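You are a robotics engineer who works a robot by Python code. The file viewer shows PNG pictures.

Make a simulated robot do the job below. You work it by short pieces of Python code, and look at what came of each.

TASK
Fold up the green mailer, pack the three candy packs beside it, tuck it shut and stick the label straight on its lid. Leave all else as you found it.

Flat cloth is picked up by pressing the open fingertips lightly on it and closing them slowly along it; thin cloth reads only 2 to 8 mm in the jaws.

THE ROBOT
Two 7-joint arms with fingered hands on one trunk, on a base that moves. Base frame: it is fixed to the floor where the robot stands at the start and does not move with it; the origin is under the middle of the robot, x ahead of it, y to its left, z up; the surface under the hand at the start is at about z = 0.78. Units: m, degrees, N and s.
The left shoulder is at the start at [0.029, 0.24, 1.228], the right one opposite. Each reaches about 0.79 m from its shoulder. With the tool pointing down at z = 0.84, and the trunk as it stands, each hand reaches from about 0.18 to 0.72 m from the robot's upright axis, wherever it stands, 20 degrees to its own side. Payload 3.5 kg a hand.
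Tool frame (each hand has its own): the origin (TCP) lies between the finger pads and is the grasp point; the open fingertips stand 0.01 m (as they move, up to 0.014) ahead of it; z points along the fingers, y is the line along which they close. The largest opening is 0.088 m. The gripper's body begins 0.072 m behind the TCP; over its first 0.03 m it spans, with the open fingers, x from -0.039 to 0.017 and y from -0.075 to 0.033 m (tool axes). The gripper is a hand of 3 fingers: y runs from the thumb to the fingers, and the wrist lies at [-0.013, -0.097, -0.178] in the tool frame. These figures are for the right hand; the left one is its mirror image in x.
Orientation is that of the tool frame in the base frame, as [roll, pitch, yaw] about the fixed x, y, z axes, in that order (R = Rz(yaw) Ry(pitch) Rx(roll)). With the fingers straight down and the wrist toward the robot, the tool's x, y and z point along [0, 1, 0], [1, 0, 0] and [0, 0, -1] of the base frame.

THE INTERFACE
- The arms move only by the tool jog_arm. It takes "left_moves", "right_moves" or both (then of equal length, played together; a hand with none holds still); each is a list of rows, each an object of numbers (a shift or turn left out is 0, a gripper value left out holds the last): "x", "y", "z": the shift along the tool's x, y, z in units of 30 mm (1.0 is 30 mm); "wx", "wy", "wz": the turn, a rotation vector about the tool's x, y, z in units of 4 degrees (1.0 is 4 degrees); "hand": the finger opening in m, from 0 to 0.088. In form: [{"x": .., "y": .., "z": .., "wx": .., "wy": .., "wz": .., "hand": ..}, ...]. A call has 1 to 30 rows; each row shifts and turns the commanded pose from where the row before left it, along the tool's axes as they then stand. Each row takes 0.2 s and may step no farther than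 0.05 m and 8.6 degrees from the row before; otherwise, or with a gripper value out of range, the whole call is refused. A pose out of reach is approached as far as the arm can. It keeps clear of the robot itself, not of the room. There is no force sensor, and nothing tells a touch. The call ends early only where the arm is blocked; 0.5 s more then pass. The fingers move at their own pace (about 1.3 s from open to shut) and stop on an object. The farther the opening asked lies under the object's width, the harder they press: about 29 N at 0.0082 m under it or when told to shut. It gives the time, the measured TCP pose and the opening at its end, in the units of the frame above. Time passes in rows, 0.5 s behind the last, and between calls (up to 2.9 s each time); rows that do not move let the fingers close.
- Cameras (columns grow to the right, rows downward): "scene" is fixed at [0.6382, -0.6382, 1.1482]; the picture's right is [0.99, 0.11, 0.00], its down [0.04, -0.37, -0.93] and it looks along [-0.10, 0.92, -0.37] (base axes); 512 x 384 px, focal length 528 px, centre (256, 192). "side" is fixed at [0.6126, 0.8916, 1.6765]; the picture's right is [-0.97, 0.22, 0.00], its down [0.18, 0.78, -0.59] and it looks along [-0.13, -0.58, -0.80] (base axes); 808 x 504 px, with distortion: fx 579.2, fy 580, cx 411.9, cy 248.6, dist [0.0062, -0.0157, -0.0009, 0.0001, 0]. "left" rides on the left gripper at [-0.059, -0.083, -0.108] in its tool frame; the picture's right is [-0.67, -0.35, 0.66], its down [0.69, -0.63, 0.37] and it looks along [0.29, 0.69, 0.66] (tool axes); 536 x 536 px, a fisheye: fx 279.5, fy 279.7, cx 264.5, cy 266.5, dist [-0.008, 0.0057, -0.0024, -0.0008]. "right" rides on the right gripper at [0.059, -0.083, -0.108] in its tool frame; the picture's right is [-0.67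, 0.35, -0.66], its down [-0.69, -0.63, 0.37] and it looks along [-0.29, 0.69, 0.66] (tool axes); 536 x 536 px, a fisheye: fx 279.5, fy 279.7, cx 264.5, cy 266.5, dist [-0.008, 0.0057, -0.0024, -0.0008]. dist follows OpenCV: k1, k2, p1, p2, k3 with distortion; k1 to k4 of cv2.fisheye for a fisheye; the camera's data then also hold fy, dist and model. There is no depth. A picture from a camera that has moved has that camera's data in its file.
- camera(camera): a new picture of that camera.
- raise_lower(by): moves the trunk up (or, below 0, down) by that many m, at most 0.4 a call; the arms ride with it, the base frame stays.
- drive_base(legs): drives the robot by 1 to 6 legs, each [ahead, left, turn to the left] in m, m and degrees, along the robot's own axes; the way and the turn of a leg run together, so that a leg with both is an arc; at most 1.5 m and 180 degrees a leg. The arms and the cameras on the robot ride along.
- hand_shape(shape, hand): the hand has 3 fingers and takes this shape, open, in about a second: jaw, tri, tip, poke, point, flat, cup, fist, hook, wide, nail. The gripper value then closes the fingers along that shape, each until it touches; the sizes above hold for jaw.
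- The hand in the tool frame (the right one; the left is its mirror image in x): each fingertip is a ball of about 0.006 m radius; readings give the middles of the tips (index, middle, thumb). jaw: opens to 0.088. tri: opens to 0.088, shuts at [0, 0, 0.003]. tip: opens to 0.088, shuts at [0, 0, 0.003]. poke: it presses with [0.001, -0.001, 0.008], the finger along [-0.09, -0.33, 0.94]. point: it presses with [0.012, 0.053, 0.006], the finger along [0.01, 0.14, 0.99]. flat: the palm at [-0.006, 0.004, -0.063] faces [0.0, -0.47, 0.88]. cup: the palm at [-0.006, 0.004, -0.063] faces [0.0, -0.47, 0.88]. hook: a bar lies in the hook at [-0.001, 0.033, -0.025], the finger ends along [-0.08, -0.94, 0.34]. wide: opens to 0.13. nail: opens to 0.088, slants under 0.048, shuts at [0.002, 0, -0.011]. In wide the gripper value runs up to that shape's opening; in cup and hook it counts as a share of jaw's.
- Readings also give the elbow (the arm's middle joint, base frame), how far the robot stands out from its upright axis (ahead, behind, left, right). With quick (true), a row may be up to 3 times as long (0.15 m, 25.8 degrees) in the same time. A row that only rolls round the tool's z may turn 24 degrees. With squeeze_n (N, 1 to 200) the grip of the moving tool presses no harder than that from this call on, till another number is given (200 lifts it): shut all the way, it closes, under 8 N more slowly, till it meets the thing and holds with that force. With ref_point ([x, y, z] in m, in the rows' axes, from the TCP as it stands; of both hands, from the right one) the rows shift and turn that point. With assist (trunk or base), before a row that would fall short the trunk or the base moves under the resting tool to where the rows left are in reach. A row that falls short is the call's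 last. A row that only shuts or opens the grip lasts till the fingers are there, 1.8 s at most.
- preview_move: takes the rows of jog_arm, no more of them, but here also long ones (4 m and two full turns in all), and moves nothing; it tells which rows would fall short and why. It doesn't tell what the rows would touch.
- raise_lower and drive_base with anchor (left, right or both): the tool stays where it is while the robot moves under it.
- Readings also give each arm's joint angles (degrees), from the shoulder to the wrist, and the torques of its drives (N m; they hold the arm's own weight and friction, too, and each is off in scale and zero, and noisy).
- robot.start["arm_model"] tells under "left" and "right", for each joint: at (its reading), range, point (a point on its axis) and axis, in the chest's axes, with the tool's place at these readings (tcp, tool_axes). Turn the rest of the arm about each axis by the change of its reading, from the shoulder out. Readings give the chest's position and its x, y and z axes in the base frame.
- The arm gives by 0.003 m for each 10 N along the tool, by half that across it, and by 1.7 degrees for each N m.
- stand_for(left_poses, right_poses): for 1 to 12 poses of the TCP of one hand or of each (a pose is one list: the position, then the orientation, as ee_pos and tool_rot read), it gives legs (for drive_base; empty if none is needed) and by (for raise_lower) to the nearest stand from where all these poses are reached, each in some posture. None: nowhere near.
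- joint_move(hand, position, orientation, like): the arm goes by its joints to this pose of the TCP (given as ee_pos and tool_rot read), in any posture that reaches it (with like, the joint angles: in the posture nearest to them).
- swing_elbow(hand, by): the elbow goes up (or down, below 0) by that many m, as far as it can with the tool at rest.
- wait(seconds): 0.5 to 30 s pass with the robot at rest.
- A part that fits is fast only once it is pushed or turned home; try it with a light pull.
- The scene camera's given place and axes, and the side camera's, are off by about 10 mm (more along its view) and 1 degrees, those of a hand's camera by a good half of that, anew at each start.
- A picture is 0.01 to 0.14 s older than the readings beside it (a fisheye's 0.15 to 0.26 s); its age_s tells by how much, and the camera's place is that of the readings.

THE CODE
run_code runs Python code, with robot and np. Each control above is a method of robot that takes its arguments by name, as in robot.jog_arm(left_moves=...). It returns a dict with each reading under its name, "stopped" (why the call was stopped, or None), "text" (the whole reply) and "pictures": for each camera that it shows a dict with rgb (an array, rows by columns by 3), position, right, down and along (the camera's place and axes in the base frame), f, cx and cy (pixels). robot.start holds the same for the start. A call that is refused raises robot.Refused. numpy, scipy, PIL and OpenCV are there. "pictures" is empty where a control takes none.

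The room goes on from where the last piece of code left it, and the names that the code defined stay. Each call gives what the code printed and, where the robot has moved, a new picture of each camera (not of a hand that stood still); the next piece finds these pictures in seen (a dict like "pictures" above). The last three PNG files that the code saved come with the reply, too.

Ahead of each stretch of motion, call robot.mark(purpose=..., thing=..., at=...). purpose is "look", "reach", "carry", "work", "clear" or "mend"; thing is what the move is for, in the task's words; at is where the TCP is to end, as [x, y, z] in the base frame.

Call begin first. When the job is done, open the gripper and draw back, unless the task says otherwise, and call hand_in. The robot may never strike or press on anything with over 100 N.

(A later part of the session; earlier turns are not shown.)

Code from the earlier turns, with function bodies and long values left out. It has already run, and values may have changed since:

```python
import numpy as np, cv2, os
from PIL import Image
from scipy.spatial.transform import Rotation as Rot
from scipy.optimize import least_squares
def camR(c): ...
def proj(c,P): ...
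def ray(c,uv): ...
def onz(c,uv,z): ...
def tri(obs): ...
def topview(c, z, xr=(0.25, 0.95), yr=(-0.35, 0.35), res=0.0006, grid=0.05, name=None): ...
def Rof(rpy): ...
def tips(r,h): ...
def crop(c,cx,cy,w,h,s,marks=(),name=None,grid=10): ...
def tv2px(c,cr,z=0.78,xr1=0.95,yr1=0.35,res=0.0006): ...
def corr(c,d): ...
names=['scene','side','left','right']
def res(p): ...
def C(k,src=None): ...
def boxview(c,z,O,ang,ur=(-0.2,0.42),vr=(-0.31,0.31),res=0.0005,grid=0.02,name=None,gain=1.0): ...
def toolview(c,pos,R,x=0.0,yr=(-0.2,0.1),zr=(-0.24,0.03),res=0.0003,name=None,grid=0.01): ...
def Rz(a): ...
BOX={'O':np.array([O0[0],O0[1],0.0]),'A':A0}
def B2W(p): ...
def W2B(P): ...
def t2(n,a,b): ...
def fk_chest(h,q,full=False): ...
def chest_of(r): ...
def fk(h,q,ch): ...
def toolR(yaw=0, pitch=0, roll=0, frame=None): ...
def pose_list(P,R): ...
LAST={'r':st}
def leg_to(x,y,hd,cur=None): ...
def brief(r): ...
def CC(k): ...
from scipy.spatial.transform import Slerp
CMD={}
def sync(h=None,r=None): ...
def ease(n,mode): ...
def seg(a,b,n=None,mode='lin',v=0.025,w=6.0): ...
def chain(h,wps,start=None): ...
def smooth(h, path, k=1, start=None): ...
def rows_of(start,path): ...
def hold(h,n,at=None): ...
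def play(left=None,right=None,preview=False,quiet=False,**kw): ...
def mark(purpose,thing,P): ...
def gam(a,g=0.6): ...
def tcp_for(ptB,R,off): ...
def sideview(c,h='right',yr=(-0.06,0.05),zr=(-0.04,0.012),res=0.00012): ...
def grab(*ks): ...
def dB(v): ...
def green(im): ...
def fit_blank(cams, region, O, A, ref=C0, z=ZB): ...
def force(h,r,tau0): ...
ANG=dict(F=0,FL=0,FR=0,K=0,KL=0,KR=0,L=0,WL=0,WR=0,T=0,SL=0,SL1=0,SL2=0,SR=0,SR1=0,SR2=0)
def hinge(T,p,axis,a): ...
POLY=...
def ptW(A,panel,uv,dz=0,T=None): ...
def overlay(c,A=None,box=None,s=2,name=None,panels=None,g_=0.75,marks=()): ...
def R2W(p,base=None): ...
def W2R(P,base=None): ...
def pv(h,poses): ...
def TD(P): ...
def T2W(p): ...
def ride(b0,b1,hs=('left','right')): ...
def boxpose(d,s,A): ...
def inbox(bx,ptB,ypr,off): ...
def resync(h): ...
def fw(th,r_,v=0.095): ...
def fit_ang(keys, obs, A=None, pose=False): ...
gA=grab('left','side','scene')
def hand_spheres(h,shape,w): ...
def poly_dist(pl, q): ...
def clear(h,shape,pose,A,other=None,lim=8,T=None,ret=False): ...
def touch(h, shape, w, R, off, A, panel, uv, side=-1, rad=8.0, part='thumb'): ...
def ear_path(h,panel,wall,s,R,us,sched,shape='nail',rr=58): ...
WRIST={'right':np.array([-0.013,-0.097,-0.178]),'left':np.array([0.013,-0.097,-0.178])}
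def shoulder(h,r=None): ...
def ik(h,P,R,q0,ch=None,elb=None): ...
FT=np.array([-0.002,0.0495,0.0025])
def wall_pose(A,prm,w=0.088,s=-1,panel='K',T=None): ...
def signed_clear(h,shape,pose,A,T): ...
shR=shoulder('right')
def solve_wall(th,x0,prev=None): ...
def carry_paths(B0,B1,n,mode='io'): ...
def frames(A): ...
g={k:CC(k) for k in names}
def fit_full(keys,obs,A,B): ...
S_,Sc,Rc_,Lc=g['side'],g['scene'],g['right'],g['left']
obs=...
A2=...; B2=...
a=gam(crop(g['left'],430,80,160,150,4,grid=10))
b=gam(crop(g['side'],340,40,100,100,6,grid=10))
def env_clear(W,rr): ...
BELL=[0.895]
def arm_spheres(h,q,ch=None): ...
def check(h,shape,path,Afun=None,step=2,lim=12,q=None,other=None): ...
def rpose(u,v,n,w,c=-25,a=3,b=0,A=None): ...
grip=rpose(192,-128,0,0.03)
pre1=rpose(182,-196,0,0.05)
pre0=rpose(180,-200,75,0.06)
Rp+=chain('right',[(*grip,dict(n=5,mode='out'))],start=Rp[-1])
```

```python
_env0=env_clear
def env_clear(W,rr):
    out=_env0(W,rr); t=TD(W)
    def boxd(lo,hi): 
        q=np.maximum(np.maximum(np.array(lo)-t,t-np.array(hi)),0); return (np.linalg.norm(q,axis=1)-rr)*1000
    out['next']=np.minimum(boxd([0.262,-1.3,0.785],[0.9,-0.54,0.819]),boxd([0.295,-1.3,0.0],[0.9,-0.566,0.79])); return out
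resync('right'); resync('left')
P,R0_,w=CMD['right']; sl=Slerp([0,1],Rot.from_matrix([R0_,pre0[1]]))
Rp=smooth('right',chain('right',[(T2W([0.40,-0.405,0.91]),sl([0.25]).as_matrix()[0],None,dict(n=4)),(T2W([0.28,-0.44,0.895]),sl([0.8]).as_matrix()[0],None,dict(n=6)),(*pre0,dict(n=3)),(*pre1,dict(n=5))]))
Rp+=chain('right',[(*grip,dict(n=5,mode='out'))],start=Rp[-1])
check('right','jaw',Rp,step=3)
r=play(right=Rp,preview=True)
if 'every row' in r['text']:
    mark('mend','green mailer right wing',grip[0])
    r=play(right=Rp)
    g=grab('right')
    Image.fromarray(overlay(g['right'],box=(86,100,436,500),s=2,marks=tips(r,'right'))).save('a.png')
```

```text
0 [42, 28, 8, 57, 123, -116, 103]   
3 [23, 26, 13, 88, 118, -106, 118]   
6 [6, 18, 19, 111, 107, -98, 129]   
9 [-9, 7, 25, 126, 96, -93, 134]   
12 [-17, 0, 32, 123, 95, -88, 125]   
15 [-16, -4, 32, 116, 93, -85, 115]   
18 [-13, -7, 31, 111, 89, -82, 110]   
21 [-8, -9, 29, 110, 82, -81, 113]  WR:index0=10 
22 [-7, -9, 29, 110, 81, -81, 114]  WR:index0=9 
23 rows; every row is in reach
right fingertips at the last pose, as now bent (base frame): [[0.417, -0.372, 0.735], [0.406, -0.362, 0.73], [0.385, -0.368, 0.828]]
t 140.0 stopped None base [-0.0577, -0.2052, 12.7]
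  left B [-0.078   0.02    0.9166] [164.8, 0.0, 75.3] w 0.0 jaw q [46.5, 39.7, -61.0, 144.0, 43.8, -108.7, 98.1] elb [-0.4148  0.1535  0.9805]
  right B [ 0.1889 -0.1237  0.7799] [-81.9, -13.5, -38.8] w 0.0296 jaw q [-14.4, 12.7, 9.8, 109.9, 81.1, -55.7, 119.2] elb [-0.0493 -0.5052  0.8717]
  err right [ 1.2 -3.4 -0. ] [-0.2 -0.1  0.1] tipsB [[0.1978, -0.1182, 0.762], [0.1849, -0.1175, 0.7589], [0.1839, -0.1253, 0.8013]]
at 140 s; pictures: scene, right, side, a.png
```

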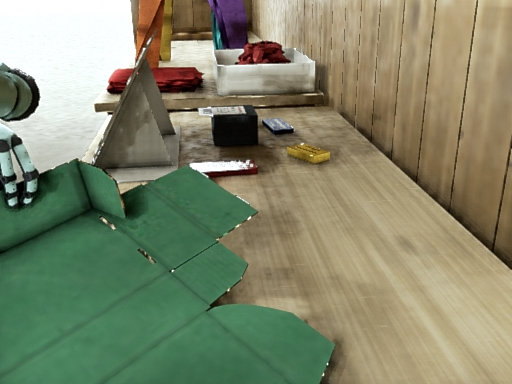

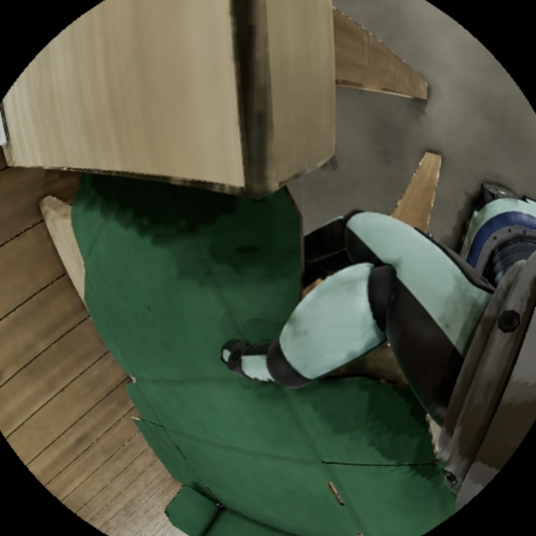

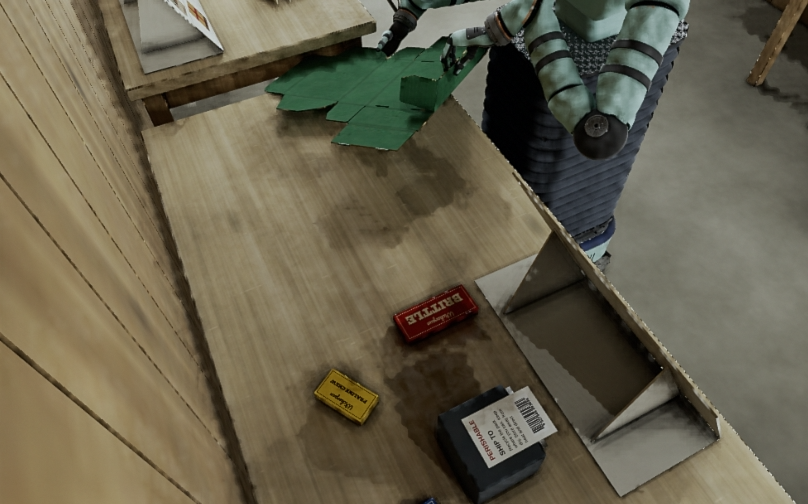

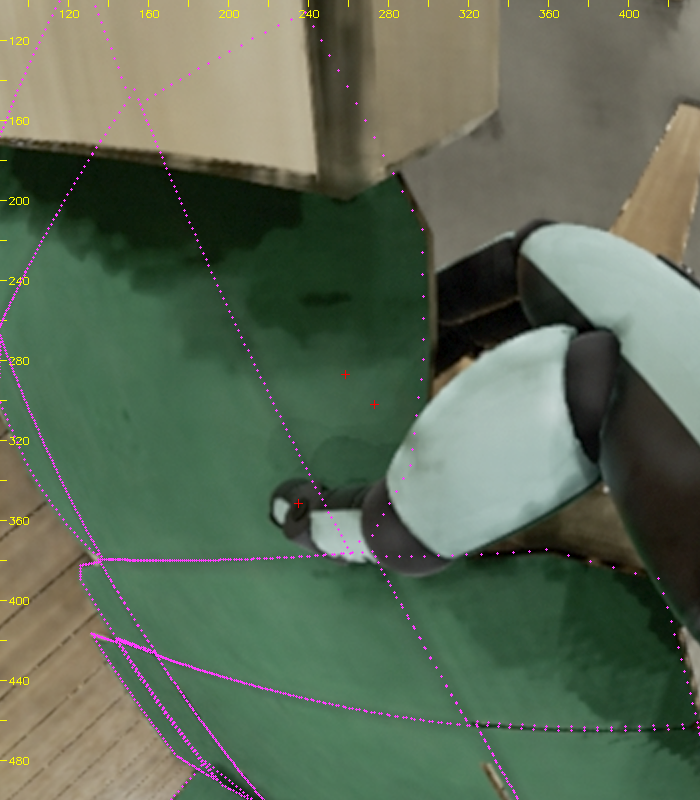

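```python
resync('right'); resync('left')
def bodyT(B,A):
    M=np.eye(4); M[:3,:3]=Rz(B['A']); M[:3,3]=B['O']; return M@frames(A)['B']
T0=bodyT(BOX,ANG)
Bf=boxpose(0.333,-0.19,10.0); Af=dict(ANG,bp=-6.5,br=0,bz=0,pu=-0.081,pv=0,K=0,L=0)
T1=bodyT(Bf,Af); D=T1@np.linalg.inv(T0)
PL0=CMD['left'][0].copy(); PR0=CMD['right'][0].copy(); RR0=CMD['right'][1].copy()
PL1=D[:3,:3]@PL0+D[:3,3]+[0,0,0.001]; PR1=D[:3,:3]@PR0+D[:3,3]; RR1=D[:3,:3]@RR0
print(TD(PL0),TD(PL1),TD(PR0),TD(PR1),np.linalg.norm(PL0-PR0))
dist=np.linalg.norm(PL0-PR0); a0=np.arctan2(*(PR0-PL0)[[1,0]]); a1=np.arctan2(*(PR1-PL1)[[1,0]]); sl=Slerp([0,1],Rot.from_matrix([RR0,RR1]))
Lp=[];Rp=[]
ts=[0.02,0.05,0.09,0.14,0.2,0.27,0.35,0.44,0.53,0.62,0.71,0.79,0.86,0.92,0.96,0.99,1.0]
for t in ts:
    tl=np.clip((t-0.2)/0.8,0,1); PL=PL0+(PL1-PL0)*tl+T2W([0,0.012,0])*np.sin(np.pi*min(1,t*1.0))
    z=np.interp(t,[0,0.05,0.14,0.3,1],[PR0[2],PR0[2]+0.012,PR0[2]+0.028,PR1[2]+0.002,PR1[2]])
    rad=np.sqrt(dist**2-(PL[2]-z)**2); a=a0+(a1-a0)*t
    PR=np.array([PL[0]+rad*np.cos(a),PL[1]+rad*np.sin(a),z])
    Lp.append([PL,CMD['left'][1],0.0]); Rp.append([PR,sl([t]).as_matrix()[0],0.0])
for i,p in enumerate(Rp):
    n,Cn,rr=hand_spheres('right','jaw',0.003); e=env_clear(p[0]+Cn@p[1].T,rr); print(i,{k:(str(n[v.argmin()]),round(v.min())) for k,v in e.items() if v.min()<15},end=' ')
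r=play(Lp,Rp,preview=True)
```

```text
[ 0.2558 -0.1547  0.9166] [ 0.2365 -0.1533  0.8354] [ 0.3025 -0.4542  0.7799] [ 0.5168 -0.3311  0.8155] 0.33251013518387673
0 {'tab': ('middle0', 9)} 1 {'tab': ('middle0', 10), 'next': ('palm', 11)} 2 {'tab': ('middle0', 12), 'next': ('palm', 5)} 3 {'next': ('palm', 6)} 4 {'tab': ('middle0', 13), 'next': ('flange', 1)} 5 {'tab': ('middle1', 13), 'next': ('flange', 2)} 6 {'tab': ('middle1', 9), 'next': ('flange', 4)} 7 {'tab': ('middle1', 2), 'next': ('flange', 7)} 8 {'tab': ('middle1', -4), 'next': ('flange', 11)} 9 {'tab': ('middle2', -4)} 10 {'tab': ('middle1', -3)} 11 {'tab': ('middle1', -3)} 12 {'tab': ('middle1', -3)} 13 {'tab': ('middle1', -2)} 14 {'tab': ('middle1', -2)} 15 {'tab': ('middle1', -2)} 16 {'tab': ('middle1', -2)} 17 rows; every row is in reach
left fingertips at the last pose, as now bent (base frame): [[0.263, -0.1, 0.835], [0.272, -0.088, 0.834], [0.261, -0.088, 0.833]]
right fingertips at the last pose, as now bent (base frame): [[0.593, -0.197, 0.803], [0.582, -0.199, 0.795], [0.568, -0.202, 0.835]]
at 140 s; pictures: scene, side
```

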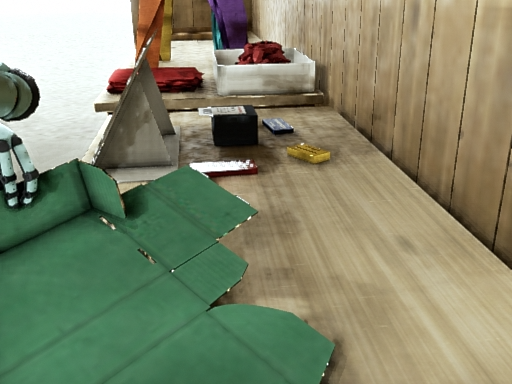

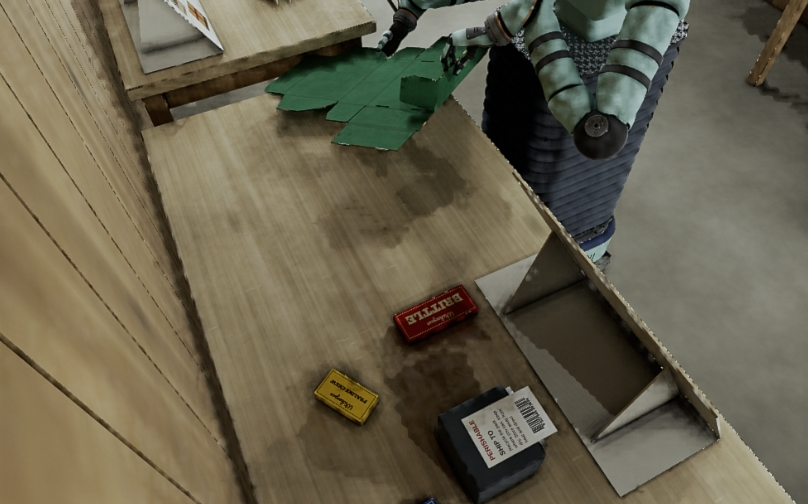

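```python
Af=dict(ANG,bp=-10,br=0,bz=0,pu=-0.081,pv=0,K=0,L=0); Bf=boxpose(0.333,-0.19,10.0)
D=bodyT(Bf,Af)@np.linalg.inv(T0)
PL1=D[:3,:3]@PL0+D[:3,3]+[0,0,0.001]; PR1=D[:3,:3]@PR0+D[:3,3]; RR1=D[:3,:3]@RR0
a1=np.arctan2(*(PR1-PL1)[[1,0]]); sl=Slerp([0,1],Rot.from_matrix([RR0,RR1]))
Lp=[];Rp=[]
ts=[0.01,0.03,0.06,0.1,0.15,0.21,0.28,0.36,0.45,0.54,0.63,0.71,0.79,0.86,0.92,0.96,0.99,1.0]
for t in ts:
    tl=np.clip((t-0.15)/0.85,0,1); PL=PL0+(PL1-PL0)*tl+T2W([0,np.interp(t,[0,0.03,0.15,0.5,1],[0,0,0.035,0.035,0]),0])
    z=np.interp(t,[0,0.03,0.06,0.15,0.4,1],[PR0[2],PR0[2]+0.018,PR0[2]+0.027,PR0[2]+0.040,PR1[2]+0.003,PR1[2]])
    rad=np.sqrt(dist**2-(PL[2]-z)**2); a=a0+(a1-a0)*t
    Lp.append([PL,CMD['left'][1],0.0]); Rp.append([np.array([PL[0]+rad*np.cos(a),PL[1]+rad*np.sin(a),z]),sl([t]).as_matrix()[0],0.0])
mn=99
for i,p in enumerate(Rp):
    n,Cn,rr=hand_spheres('right','jaw',0.003); e=env_clear(p[0]+Cn@p[1].T,rr); mn=min(mn,min(v.min() for v in e.values())); print(i,{k:(str(n[v.argmin()]),round(v.min())) for k,v in e.items() if v.min()<12},end=' ')
r=play(Lp,Rp,preview=True)
if 'every row' in r['text'] and mn>4:
    mark('mend','green mailer right wing',PR0)
    r=play(right=[[PR0,RR0,0.0]],squeeze_n=12,quiet=True)
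    mark('carry','green mailer',PR1)
    r=play(Lp,Rp)
    BOX.update(Bf); ANG.update(Af)
    g=grab('side','scene')
    a=overlay(g['side'],box=(220,20,520,230),s=3); b=overlay(g['scene'],box=(120,170,420,384),s=3)
    Image.fromarray(np.vstack([a,b])).save('a.png')
```

```text
0 {'tab': ('middle0', 11)} 1 {'next': ('palm', 9)} 2 {'next': ('palm', 11)} 3 {'tab': ('middle1', 9)} 4 {'tab': ('middle1', 2)} 5 {'tab': ('middle1', 4)} 6 {'tab': ('middle1', 6)} 7 {'tab': ('middle1', 11)} 8 {} 9 {} 10 {} 11 {} 12 {} 13 {} 14 {} 15 {} 16 {} 17 {} 18 rows; left hand would fall short: row 4, 5 (row 4: joint 4 at its end (1 is at the shoulder); short by 0.007 m and 0.0 degrees; another posture of the arm reaches the last pose; with assist the robot looks for a place from which the rows are in reach)
left fingertips at the last pose, as now bent (base frame): [[0.26, -0.101, 0.834], [0.27, -0.089, 0.833], [0.258, -0.089, 0.832]]
right fingertips at the last pose, as now bent (base frame): [[0.592, -0.197, 0.82], [0.581, -0.2, 0.812], [0.564, -0.203, 0.85]]
at 140 s; pictures: scene, side
```

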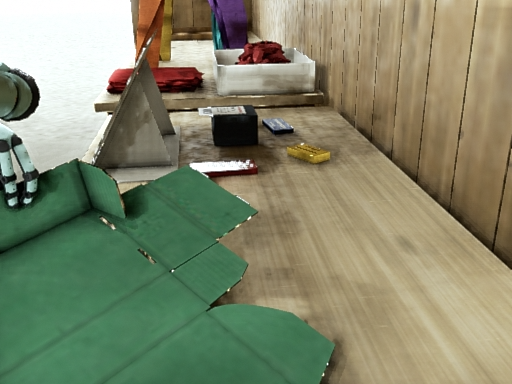

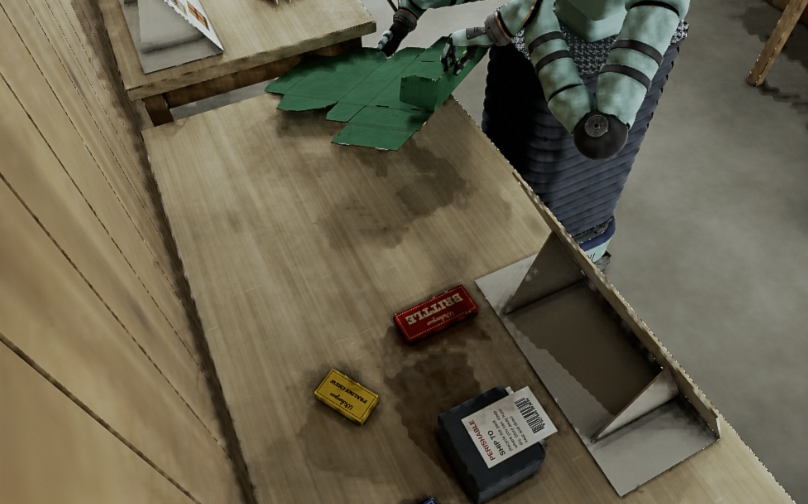

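```python
Lp=[];Rp=[]
for t in ts:
    tl=np.clip((t-0.15)/0.85,0,1); k=np.interp(t,[0,0.03,0.15,0.5,1],[0,0.1,1,1,0]); PL=PL0+(PL1-PL0)*tl+T2W([0.012*k,0.033*k,-0.018*k])
    z=np.interp(t,[0,0.03,0.06,0.15,0.3,1],[PR0[2],PR0[2]+0.018,PR0[2]+0.029,PR0[2]+0.047,PR1[2]+0.004,PR1[2]])
    rad=np.sqrt(dist**2-(PL[2]-z)**2); a=a0+(a1-a0)*t
    Lp.append([PL,CMD['left'][1],0.0]); Rp.append([np.array([PL[0]+rad*np.cos(a),PL[1]+rad*np.sin(a),z]),sl([t]).as_matrix()[0],0.0])
mn=99
for i,p in enumerate(Rp):
    n,Cn,rr=hand_spheres('right','jaw',0.003); e=env_clear(p[0]+Cn@p[1].T,rr); mn=min(mn,min(v.min() for v in e.values())); print(i,{k:(str(n[v.argmin()]),round(v.min())) for k,v in e.items() if v.min()<12},end=' ')
r=play(Lp,Rp,preview=True)
if 'every row' in r['text'] and mn>4:
    mark('mend','green mailer right wing',PR0)
    r=play(right=[[PR0,RR0,0.0]],squeeze_n=12,quiet=True)
    mark('carry','green mailer',PR1)
    r=play(Lp,Rp)
    BOX.update(Bf); ANG.update(Af)
    g=grab('side','scene')
    a=overlay(g['side'],box=(220,20,520,230),s=3); b=overlay(g['scene'],box=(120,170,420,384),s=3)
    Image.fromarray(np.vstack([a,b])).save('a.png')
```

```text
0 {'tab': ('middle0', 10)} 1 {'next': ('palm', 11)} 2 {'next': ('palm', 10)} 3 {} 4 {} 5 {} 6 {} 7 {} 8 {} 9 {} 10 {} 11 {} 12 {} 13 {} 14 {} 15 {} 16 {} 17 {} 18 rows; every row is in reach
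left fingertips at the last pose, as now bent (base frame): [[0.26, -0.1, 0.834], [0.27, -0.089, 0.833], [0.258, -0.089, 0.833]]
right fingertips at the last pose, as now bent (base frame): [[0.592, -0.197, 0.82], [0.581, -0.2, 0.812], [0.564, -0.203, 0.85]]
t 145.8 stopped None base [-0.0577, -0.2051, 12.7]
  left B [-0.0932  0.0025  0.8369] [164.5, 0.0, 75.2] w 0.0 jaw q [34.0, 39.3, -69.0, 137.9, 20.2, -94.3, 91.1] elb [-0.4617  0.1134  0.9377]
  right B [0.2182 0.1238 0.8325] [-92.1, -35.8, 13.3] w 0.0017 jaw q [43.2, 20.9, -2.8, 53.7, 100.6, -78.5, 82.8] elb [ 0.1398 -0.2671  0.9435]
  err left [-0.4 -0.5  2.6] [-0.3 -0.   0.1] tipsB [[-0.0887, -0.001, 0.8345], [-0.0998, 0.0095, 0.8367], [-0.0942, -0.0084, 0.8333]]
  err right [-0.4  4.3  0.5] [0.1 0.4 0.1] tipsB [[0.2217, 0.133, 0.8278], [0.2123, 0.1212, 0.8239], [0.2154, 0.1246, 0.8359]]
at 146 s; pictures: scene, right, left, side, a.png
```

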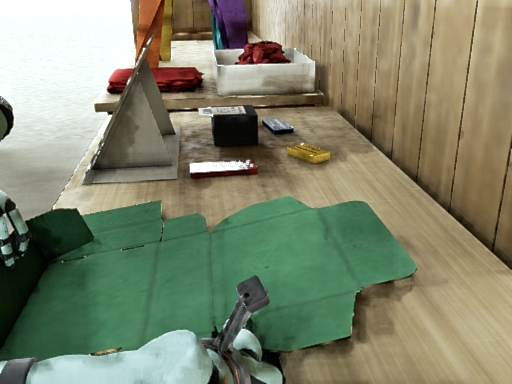

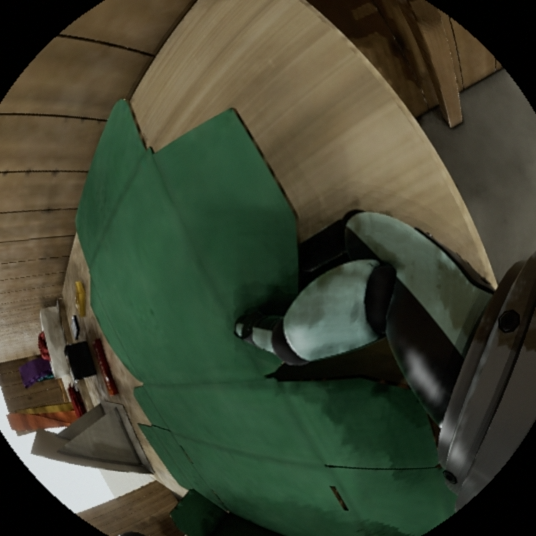

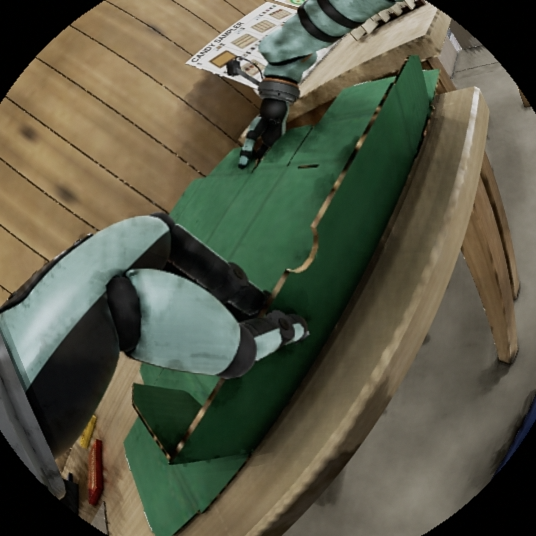

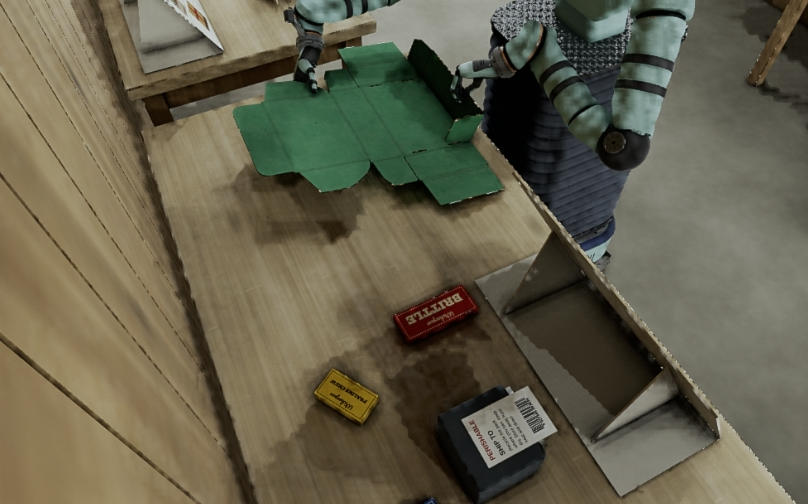

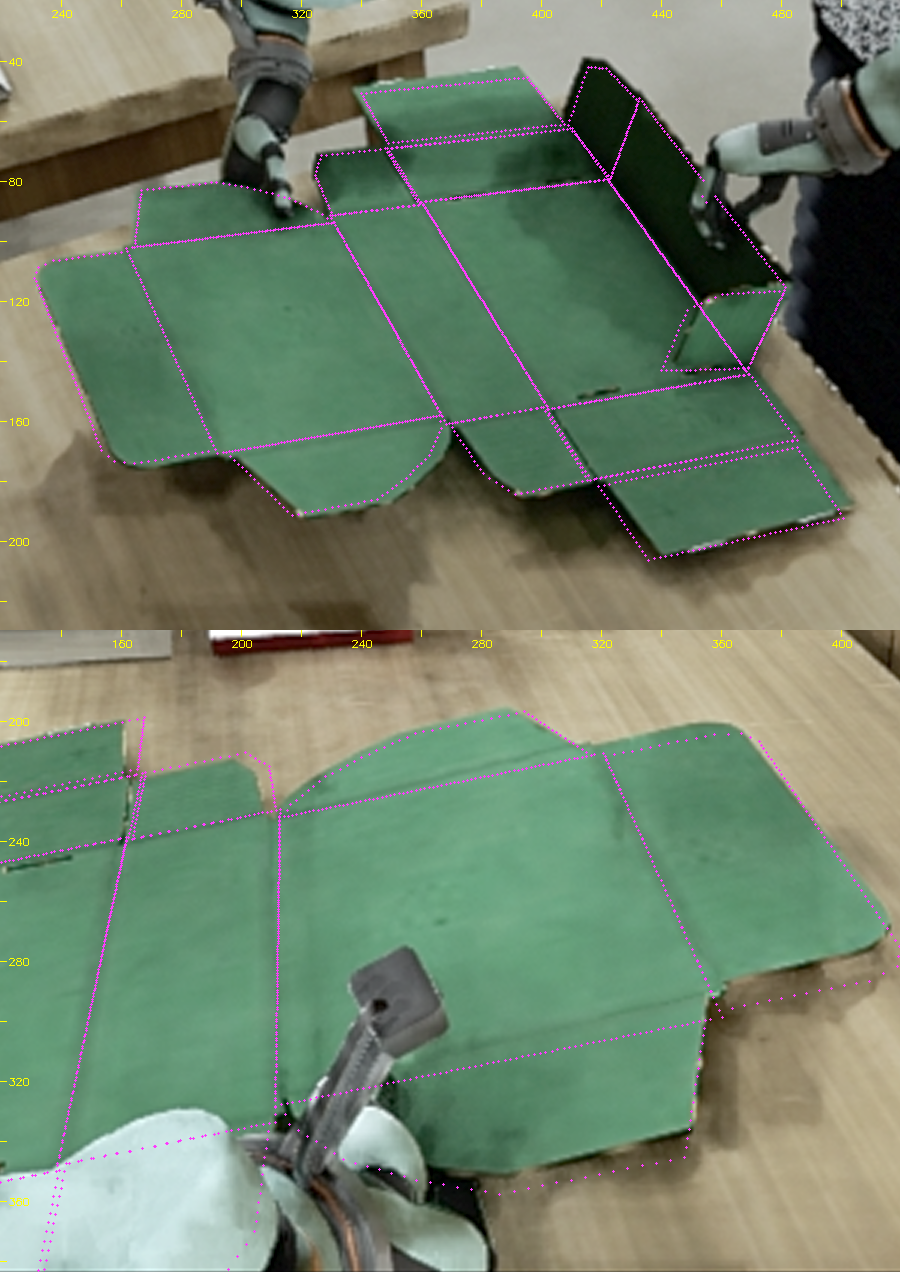

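```python
resync('left'); resync('right')
P,Rl,w=CMD['left']; Rhold=toolR(0,2)
Lp=chain('left',[(P+dB([0,0,0.002]),Rl,0.04,dict(n=2))])
Lp+=smooth('left',chain('left',[(P+dB([-0.004,-0.003,0.038]),Rl,0.045,dict(n=2)),(B2W([-0.045,0.0,0.876]),toolR(-8,6),0.055,dict(n=4)),(B2W([-0.036,-0.02,0.83]),Rhold,0.055,dict(n=3)),(B2W([-0.037,-0.02,0.80]),Rhold,0.055,dict(n=3))],start=Lp[-1]),start=Lp[-1])
Lp+=chain('left',[(B2W([-0.037,-0.02,0.7845]),Rhold,0.055,dict(n=4))],start=Lp[-1])
P,Rr,w=CMD['right']
Rp=hold('right',13)+chain('right',[(P-Rr@np.array([0,0.012,0]),Rr,0.025,dict(n=3))])
check('left','jaw',Lp,step=3,lim=6)
mark('reach','green mailer floor',Lp[-1][0])
r=play(Lp,Rp,squeeze_n=200)
print(r['left_joint torques'])
ANG.update(bp=0,K=25,L=-3)
g=grab('side','scene','left')
a=overlay(g['side'],box=(220,20,520,230),s=3); b=overlay(g['scene'],box=(120,120,420,384),s=3)
Image.fromarray(np.vstack([a,b])).save('a.png')
```

```text
0 [34, 39, -69, 138, 21, -94, 91]  F:index0=4 
3 [35, 36, -64, 141, 29, -104, 92]   
6 [36, 21, -55, 130, 42, -123, 98]   
9 [37, 12, -53, 118, 41, -127, 104]   
12 [37, 12, -57, 111, 37, -121, 106]  B:middle0=5 
15 [37, 13, -59, 109, 35, -117, 106]  B:index0=-6 F:thumb0=4 table:thumb0=3 
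17 [37, 14, -60, 108, 34, -115, 106]  B:index0=-6 F:thumb0=2 table:thumb0=-5 
t 149.9 stopped None base [-0.0577, -0.2051, 12.7]
  left B [-0.0349 -0.02    0.794 ] [178.5, 0.2, 100.0] w 0.055 jaw q [38.0, 14.1, -59.3, 109.5, 36.7, -117.5, 107.5] elb [-0.2228  0.2625  0.9036]
  right B [ 0.1826 -0.1287  0.8407] [-92.2, -36.0, 13.6] w 0.0347 jaw q [41.7, 21.6, -3.3, 57.8, 100.6, -79.3, 85.7] elb [-0.1628 -0.3237  0.9389]
  err left [ 2.1 -0.   9.5] [ 0.5 -0.2 -0. ] tipsB [[-0.0017, -0.0263, 0.7908], [0.0004, -0.0105, 0.7918], [-0.0693, -0.02, 0.7915]]
  err right [-1.8 -0.5 -1.5] [ 0.1 -0.2 -0.2] tipsB [[0.2032, -0.1253, 0.8208], [0.1903, -0.1276, 0.8151], [0.1716, -0.1265, 0.8554]]
[-0.64, 1.86, -2.13, -2.73, 2.23, 0.33, -0.28]
at 150 s; pictures: scene, right, left, side, a.png
```

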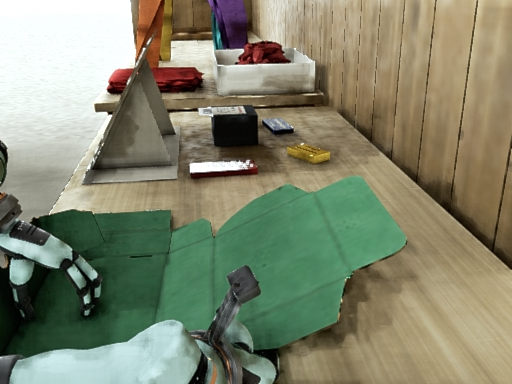

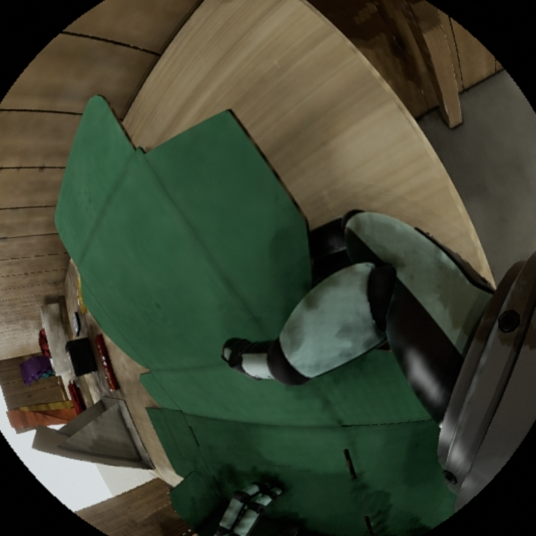

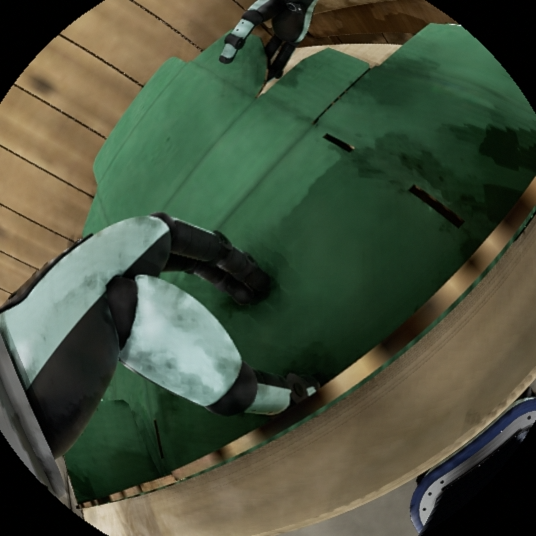

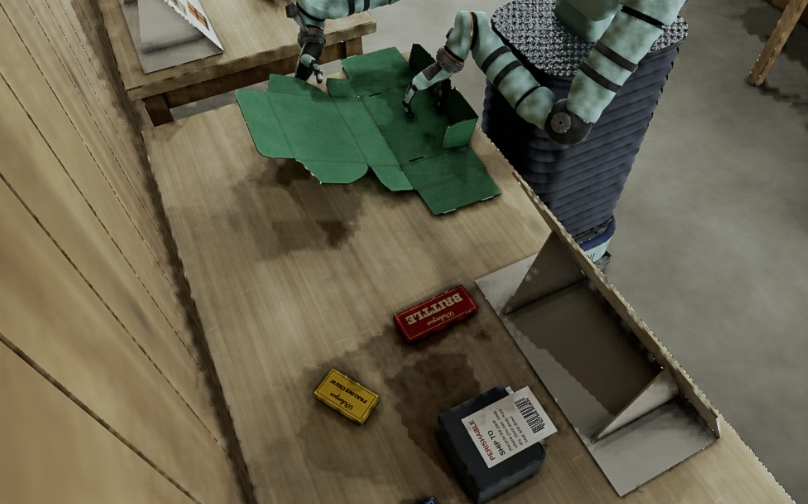

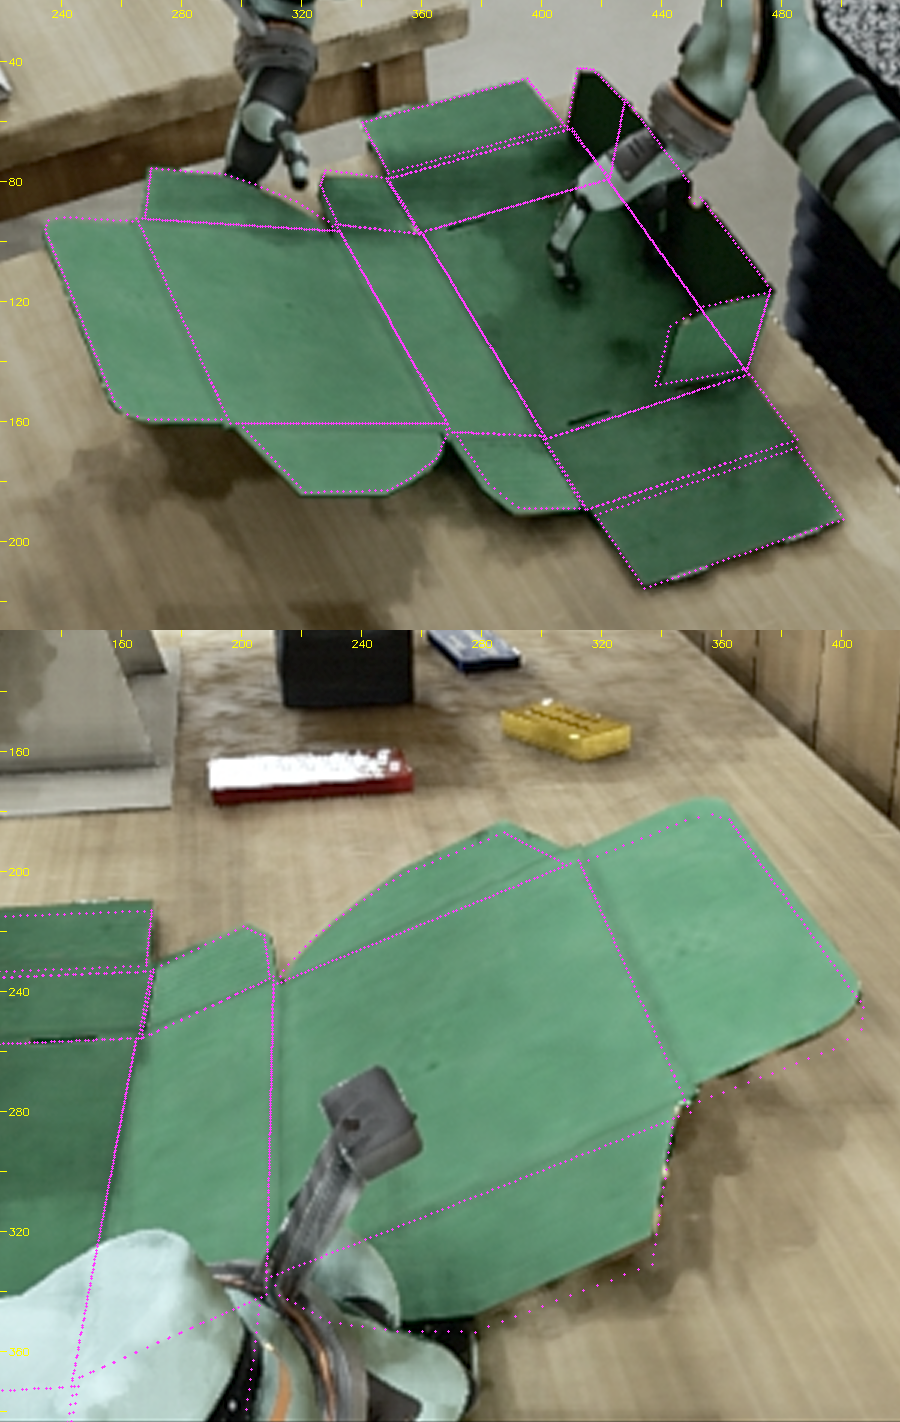

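```python
r=LAST['r']; LHOLD=[np.array(r['left_ee_pos']),Rof(r['left_tool_rot']),0.055]
nL,CL,rL=hand_spheres('left','jaw',0.055); WLs=LHOLD[0]+CL@LHOLD[1].T
def wall_pose2(A,x,T):
    w=x[6]/1000; ft=np.array([-0.002,w/2+0.006,0.003]); p=wall_pose(A,x[:6],w=w,T=T)
    p[0]=p[0]+p[1]@(FT-ft); return p
def Aof(th): return dict(ANG,K=th,KR=-max(0,th-125),KL=-max(0,th-125),L=min(-2,119-th))
def solve2(th,x0,prev,rt,vt):
    A=Aof(th); T=frames(A)
    def f(x):
        p=wall_pose2(A,x,T); n,D=signed_clear('right','jaw',p,A,T); tip=np.array([s in('index0','middle0') for s in n]); e=[]
        for k,d in D.items():
            if k in('T','WL','KL','FL','SL','SL1','SL2'): continue
            m=np.where(tip,0.0 if k in('K','L','WR') else 2.0,5.0 if k not in('table','next') else 8.0); e.append(np.maximum(m-d,0))
        _,Cn,rr=hand_spheres('right','jaw',p[2]); W=p[0]+Cn@p[1].T
        e.append(np.maximum(18-((np.linalg.norm(W[:,None]-WLs,axis=-1)-rr[:,None]-rL).min(1))*1000,0))
        e.append([min(D['K'][tip].min(),D['L'][tip].min(),D['WR'][tip].min())*2,(x[3]-rt)*0.3,(x[4]-vt)*0.4,x[0]*0.02,x[1]*0.03,x[2]*0.02,(x[6]-50)*0.05,max(0,x[6]-86)])
        e.append([max(0,np.linalg.norm(p[0]+p[1]@WRIST['right']-shR)-0.572)*500])
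        e.append(np.degrees(Rot.from_matrix(prev[1].T@p[1]).as_rotvec())*0.12)
        return np.concatenate(e)
    s=least_squares(f,x0,max_nfev=30,x_scale=[5,5,5,2,2,1,5]); return s.x,wall_pose2(A,s.x,T),A
x0=np.array([3,0,-10,110,-126,8.,35]); prev=CMD['right']; KP=[]
THS=[(27,104,-120),(31,94,-113),(37,84,-108),(45,76,-104),(54,72,-104),(63,70,-104),(72,69,-104),(81,68,-104),(90,68,-104),(99,68,-104),(108,68,-104),(117,68,-104),(125,68,-104),(132,68,-104),(138,68,-104),(143,68,-104),(146,68,-104)]
for th,rt,vt in THS:
    x0,p,A=solve2(th,x0,prev,rt,vt); prev=p; KP.append(p)
    print(th,np.round(x0,0),round(np.linalg.norm(p[0]+p[1]@WRIST['right']-shR),3),clear('right','jaw',p,A,('left','jaw',LHOLD),lim=4),'| L:',clear('left','jaw',LHOLD,A,lim=4) if th>110 else '')
check('right','jaw',KP,Afun=lambda i:Aof(THS[i][0]),step=4,lim=3)
r=play(right=KP,preview=True)
```

```text
27 [   2.    5.   -8.  104. -120.   10.   33.] 0.548 L:index0=4 WR:index0=0 | L: 
31 [   1.    8.   -3.   94. -113.    9.   39.] 0.542 L:index0=0 WR:index0=0 | L: 
37 [   7.   10.    2.   85. -108.    8.   43.] 0.545 K:middle0=1 L:index0=0 WR:middle0=2 | L: 
45 [  11.   14.   10.   76. -104.    8.   42.] 0.551 K:middle0=0 L:index0=2 | L: 
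54 [  13.   15.   19.   72. -104.    9.   46.] 0.544 K:middle0=0 L:index0=4 | L: 
63 [  14.   15.   27.   70. -104.   10.   49.] 0.533 K:middle0=0 | L: 
72 [  13.   15.   34.   69. -104.   11.   50.] 0.52 K:middle0=0 | L: 
81 [  12.   17.   38.   68. -104.   11.   53.] 0.509 K:middle0=-0 | L: 
90 [  11.   19.   41.   68. -105.   12.   58.] 0.5 K:middle0=-0 | L: 
99 [  10.   22.   44.   68. -105.   12.   61.] 0.493 K:middle0=-0 | L: 
108 [  10.   22.   45.   68. -105.   12.   64.] 0.481 K:middle0=-0 | L: 
117 [  10.   23.   46.   68. -105.   12.   66.] 0.473 K:middle0=-0 | L: B:thumb0=2
125 [  10.   22.   48.   68. -104.   12.   63.] 0.466 K:middle0=-0 | L: B:thumb0=2
132 [  13.   26.   47.   68. -105.   12.   62.] 0.467 K:middle0=0 | L: B:thumb0=2
138 [  17.   30.   46.   68. -105.   12.   63.] 0.467 K:middle0=0 | L: B:thumb0=2
143 [  19.   34.   44.   68. -105.   12.   64.] 0.467 K:middle0=0 | L: B:thumb0=2 L:index2=-0
146 [  21.   36.   41.   68. -105.   12.   64.] 0.464 K:middle0=0 | L: B:thumb0=2 L:index2=-4
0 [40, 21, -2, 57, 106, -82, 84]  WR:index0=0 
4 [41, 23, -5, 59, 119, -98, 87]  K:middle0=0 
8 [29, 21, -1, 77, 119, -96, 79]  K:middle0=-0 
12 [18, 13, 7, 87, 116, -95, 50]  K:middle0=-0 
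16 [19, 14, 6, 88, 115, -104, 29]  K:middle0=0 
16 [19, 14, 6, 88, 115, -104, 29]  K:middle0=0 
17 rows; every row is in reach
right fingertips at the last pose, as now bent (base frame): [[0.401, -0.217, 0.836], [0.403, -0.223, 0.823], [0.374, -0.247, 0.831]]
at 150 s; pictures: scene, side
```

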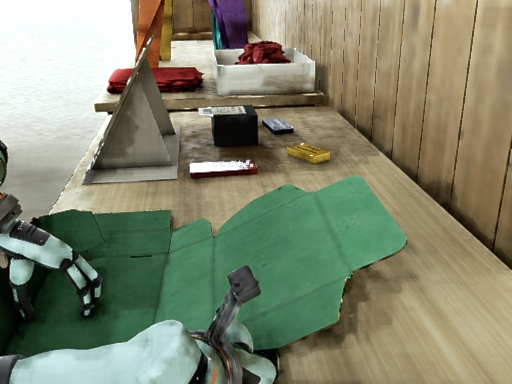

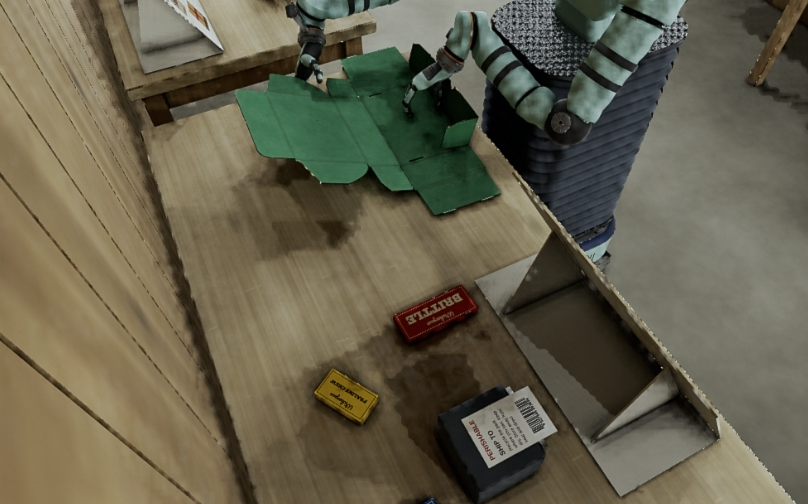

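```python
resync('right')
mark('work','green mailer back wall',KP[11][0])
r=play(right=KP[:12]); print(r['right_joint torques'],r['right_fingertips'],r['left_joint torques'])
ANG.update(Aof(117))
g=grab('side','scene')
a=overlay(g['side'],box=(300,0,520,220),s=3.2); b=overlay(g['scene'],box=(0,100,220,384),s=2.48)
Image.fromarray(np.hstack([a,b])).save('a.png')
```

```text
t 153.4 stopped None base [-0.0577, -0.2051, 12.7]
  left B [-0.0371 -0.0204  0.7926] [179.3, 0.3, 99.9] w 0.0536 jaw q [38.0, 13.9, -58.9, 109.1, 37.8, -117.4, 107.2] elb [-0.2249  0.2597  0.9003]
  right B [ 0.0305 -0.12    0.8661] [-92.6, -69.2, 36.6] w 0.0648 jaw q [20.1, 14.7, 6.2, 85.9, 117.2, -96.0, 57.4] elb [-0.2732 -0.32    0.878 ]
  err right [0.8 1.7 2.2] [-0.2  0.3 -0.4] tipsB [[0.0629, -0.1013, 0.857], [0.06, -0.104, 0.8427], [-0.0035, -0.1328, 0.8798]]
[7.49, 3.08, 0.45, 4.92, 0.63, -0.31, -0.07] [[0.0048, 0.038, 0.0039], [-0.01, 0.0396, 0.0029], [0.0, -0.0388, 0.002]] [0.5, 2.19, -1.66, -2.5, 1.38, -0.14, -0.34]
at 153 s; pictures: scene, right, left, side, a.png
```

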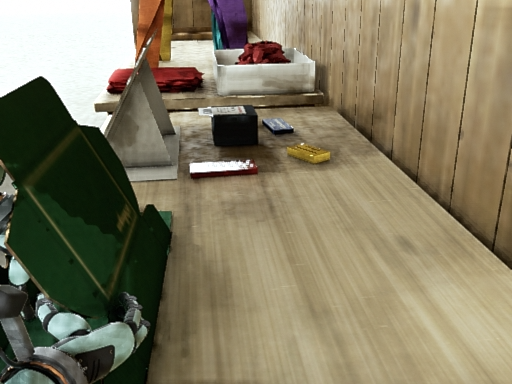

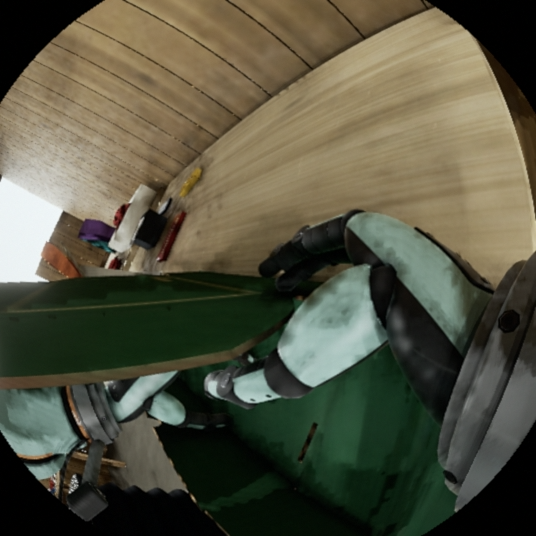

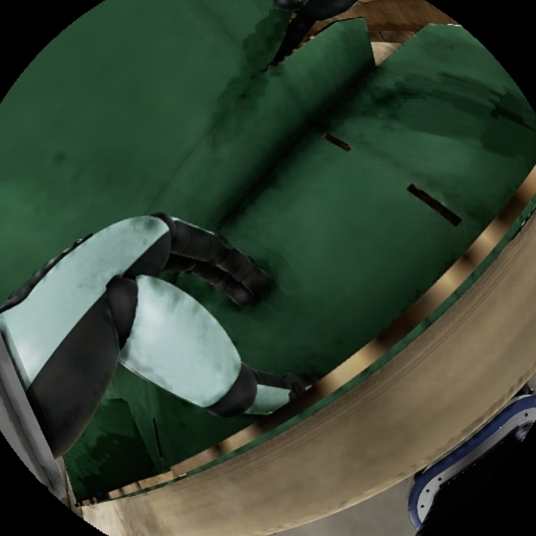

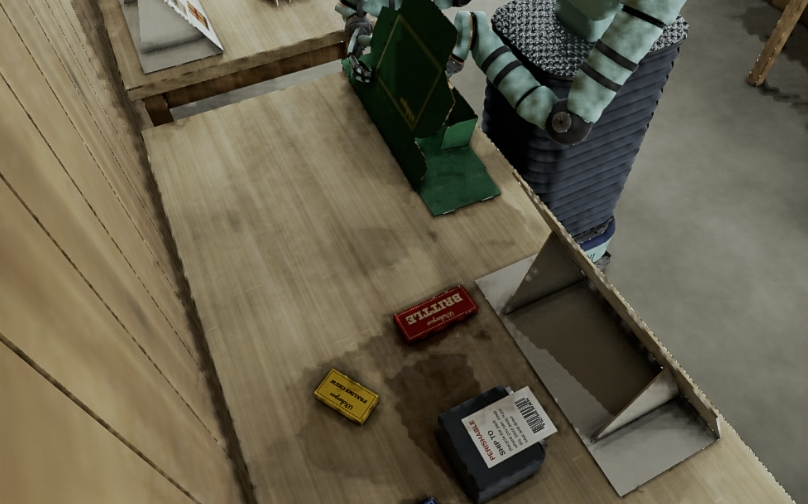

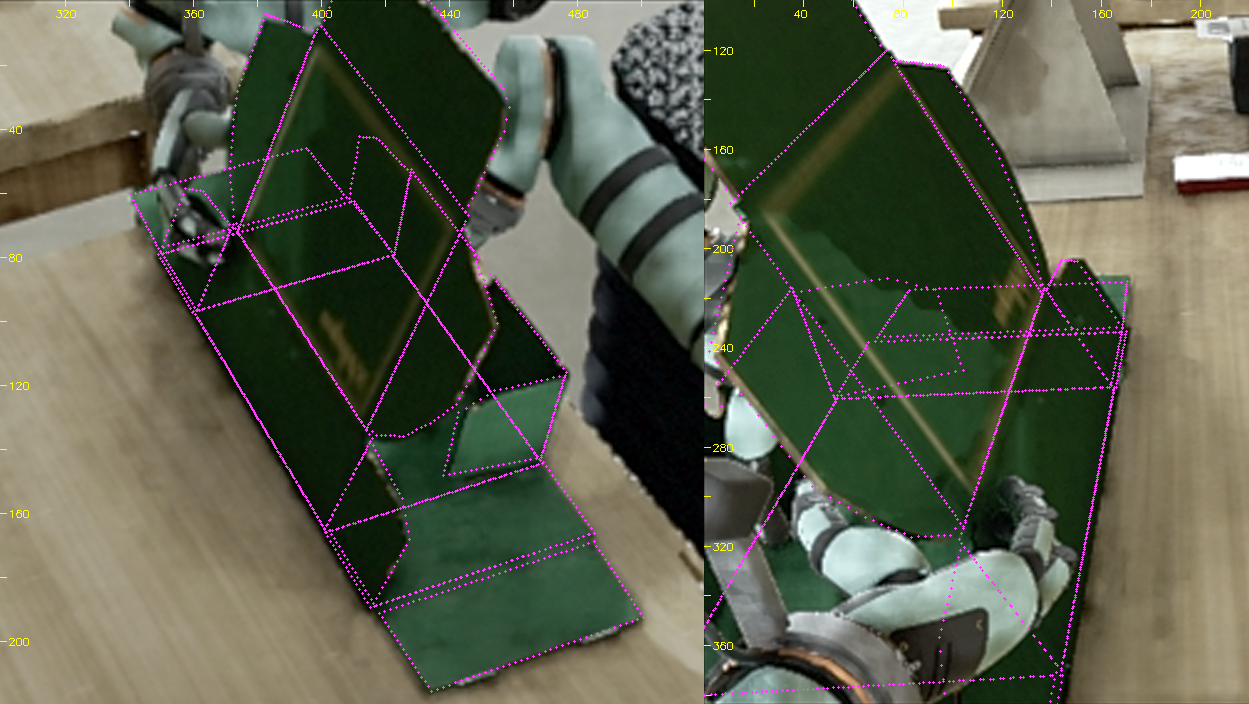

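```python
x0_,pX,_=solve2(149,x0,KP[-1],68,-104)
mark('work','green mailer back wall',pX[0])
r=play(right=KP[12:]+[pX,pX]); print(r['right_joint torques'],r['right_fingertips'],r['left_joint torques'])
gA=grab('side','scene')
back=[KP[14],KP[12],KP[11],KP[10],KP[9],KP[8],KP[7],KP[6],KP[5]]
back=chain('right',[(p[0],p[1],p[2],dict(v=0.03,w=8.3)) for p in back])
mark('clear','green mailer back wall',back[-1][0])
r=play(right=back)
g=grab('side','scene')
a=overlay(gA['scene'],Aof(143),box=(0,100,220,384),s=2.48,panels=['K','L','KL','KR','WR','WL','T'])
ANG.update(K=78,L=-10,KL=-10,KR=-10)
b=overlay(g['scene'],box=(80,70,330,384),s=2.243,panels=['K','L','KL','KR','WR','WL','T'])
Image.fromarray(np.hstack([a[:704],b[:704]])).save('a.png')
```

```text
Traceback (most recent call last):
  File "code61", line 4, in <module>
    r=play(right=KP[12:]+[pX,pX]); print(r['right_joint torques'],r['right_fingertips'],r['left_joint torques'])
  File "code13", line 56, in play
    assert np.hypot(np.hypot(row['x'],row['y']),row['z'])*0.03<0.0499 and np.linalg.norm([row['wx'],row['wy'],row['wz']])*4<8.55,(h,row)
           ^^^^^^^^^^^^^^^^^^^^^^^^^^^^^^^^^^^^^^^^^^^^^^^^^^^^^^^^^^^^^^^^^^^^^^^^^^^^^^^^^^^^^^^^^^^^^^^^^^^^^^^^^^^^^^^^^^^^^
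AssertionError: ('right', {'x': -0.29389, 'y': -0.17436, 'z': 0.06586, 'wx': 0.47541, 'wy': -1.67451, 'wz': -1.40405, 'hand': 0.0624})
at 153 s; pictures: none, as the robot has not moved
```

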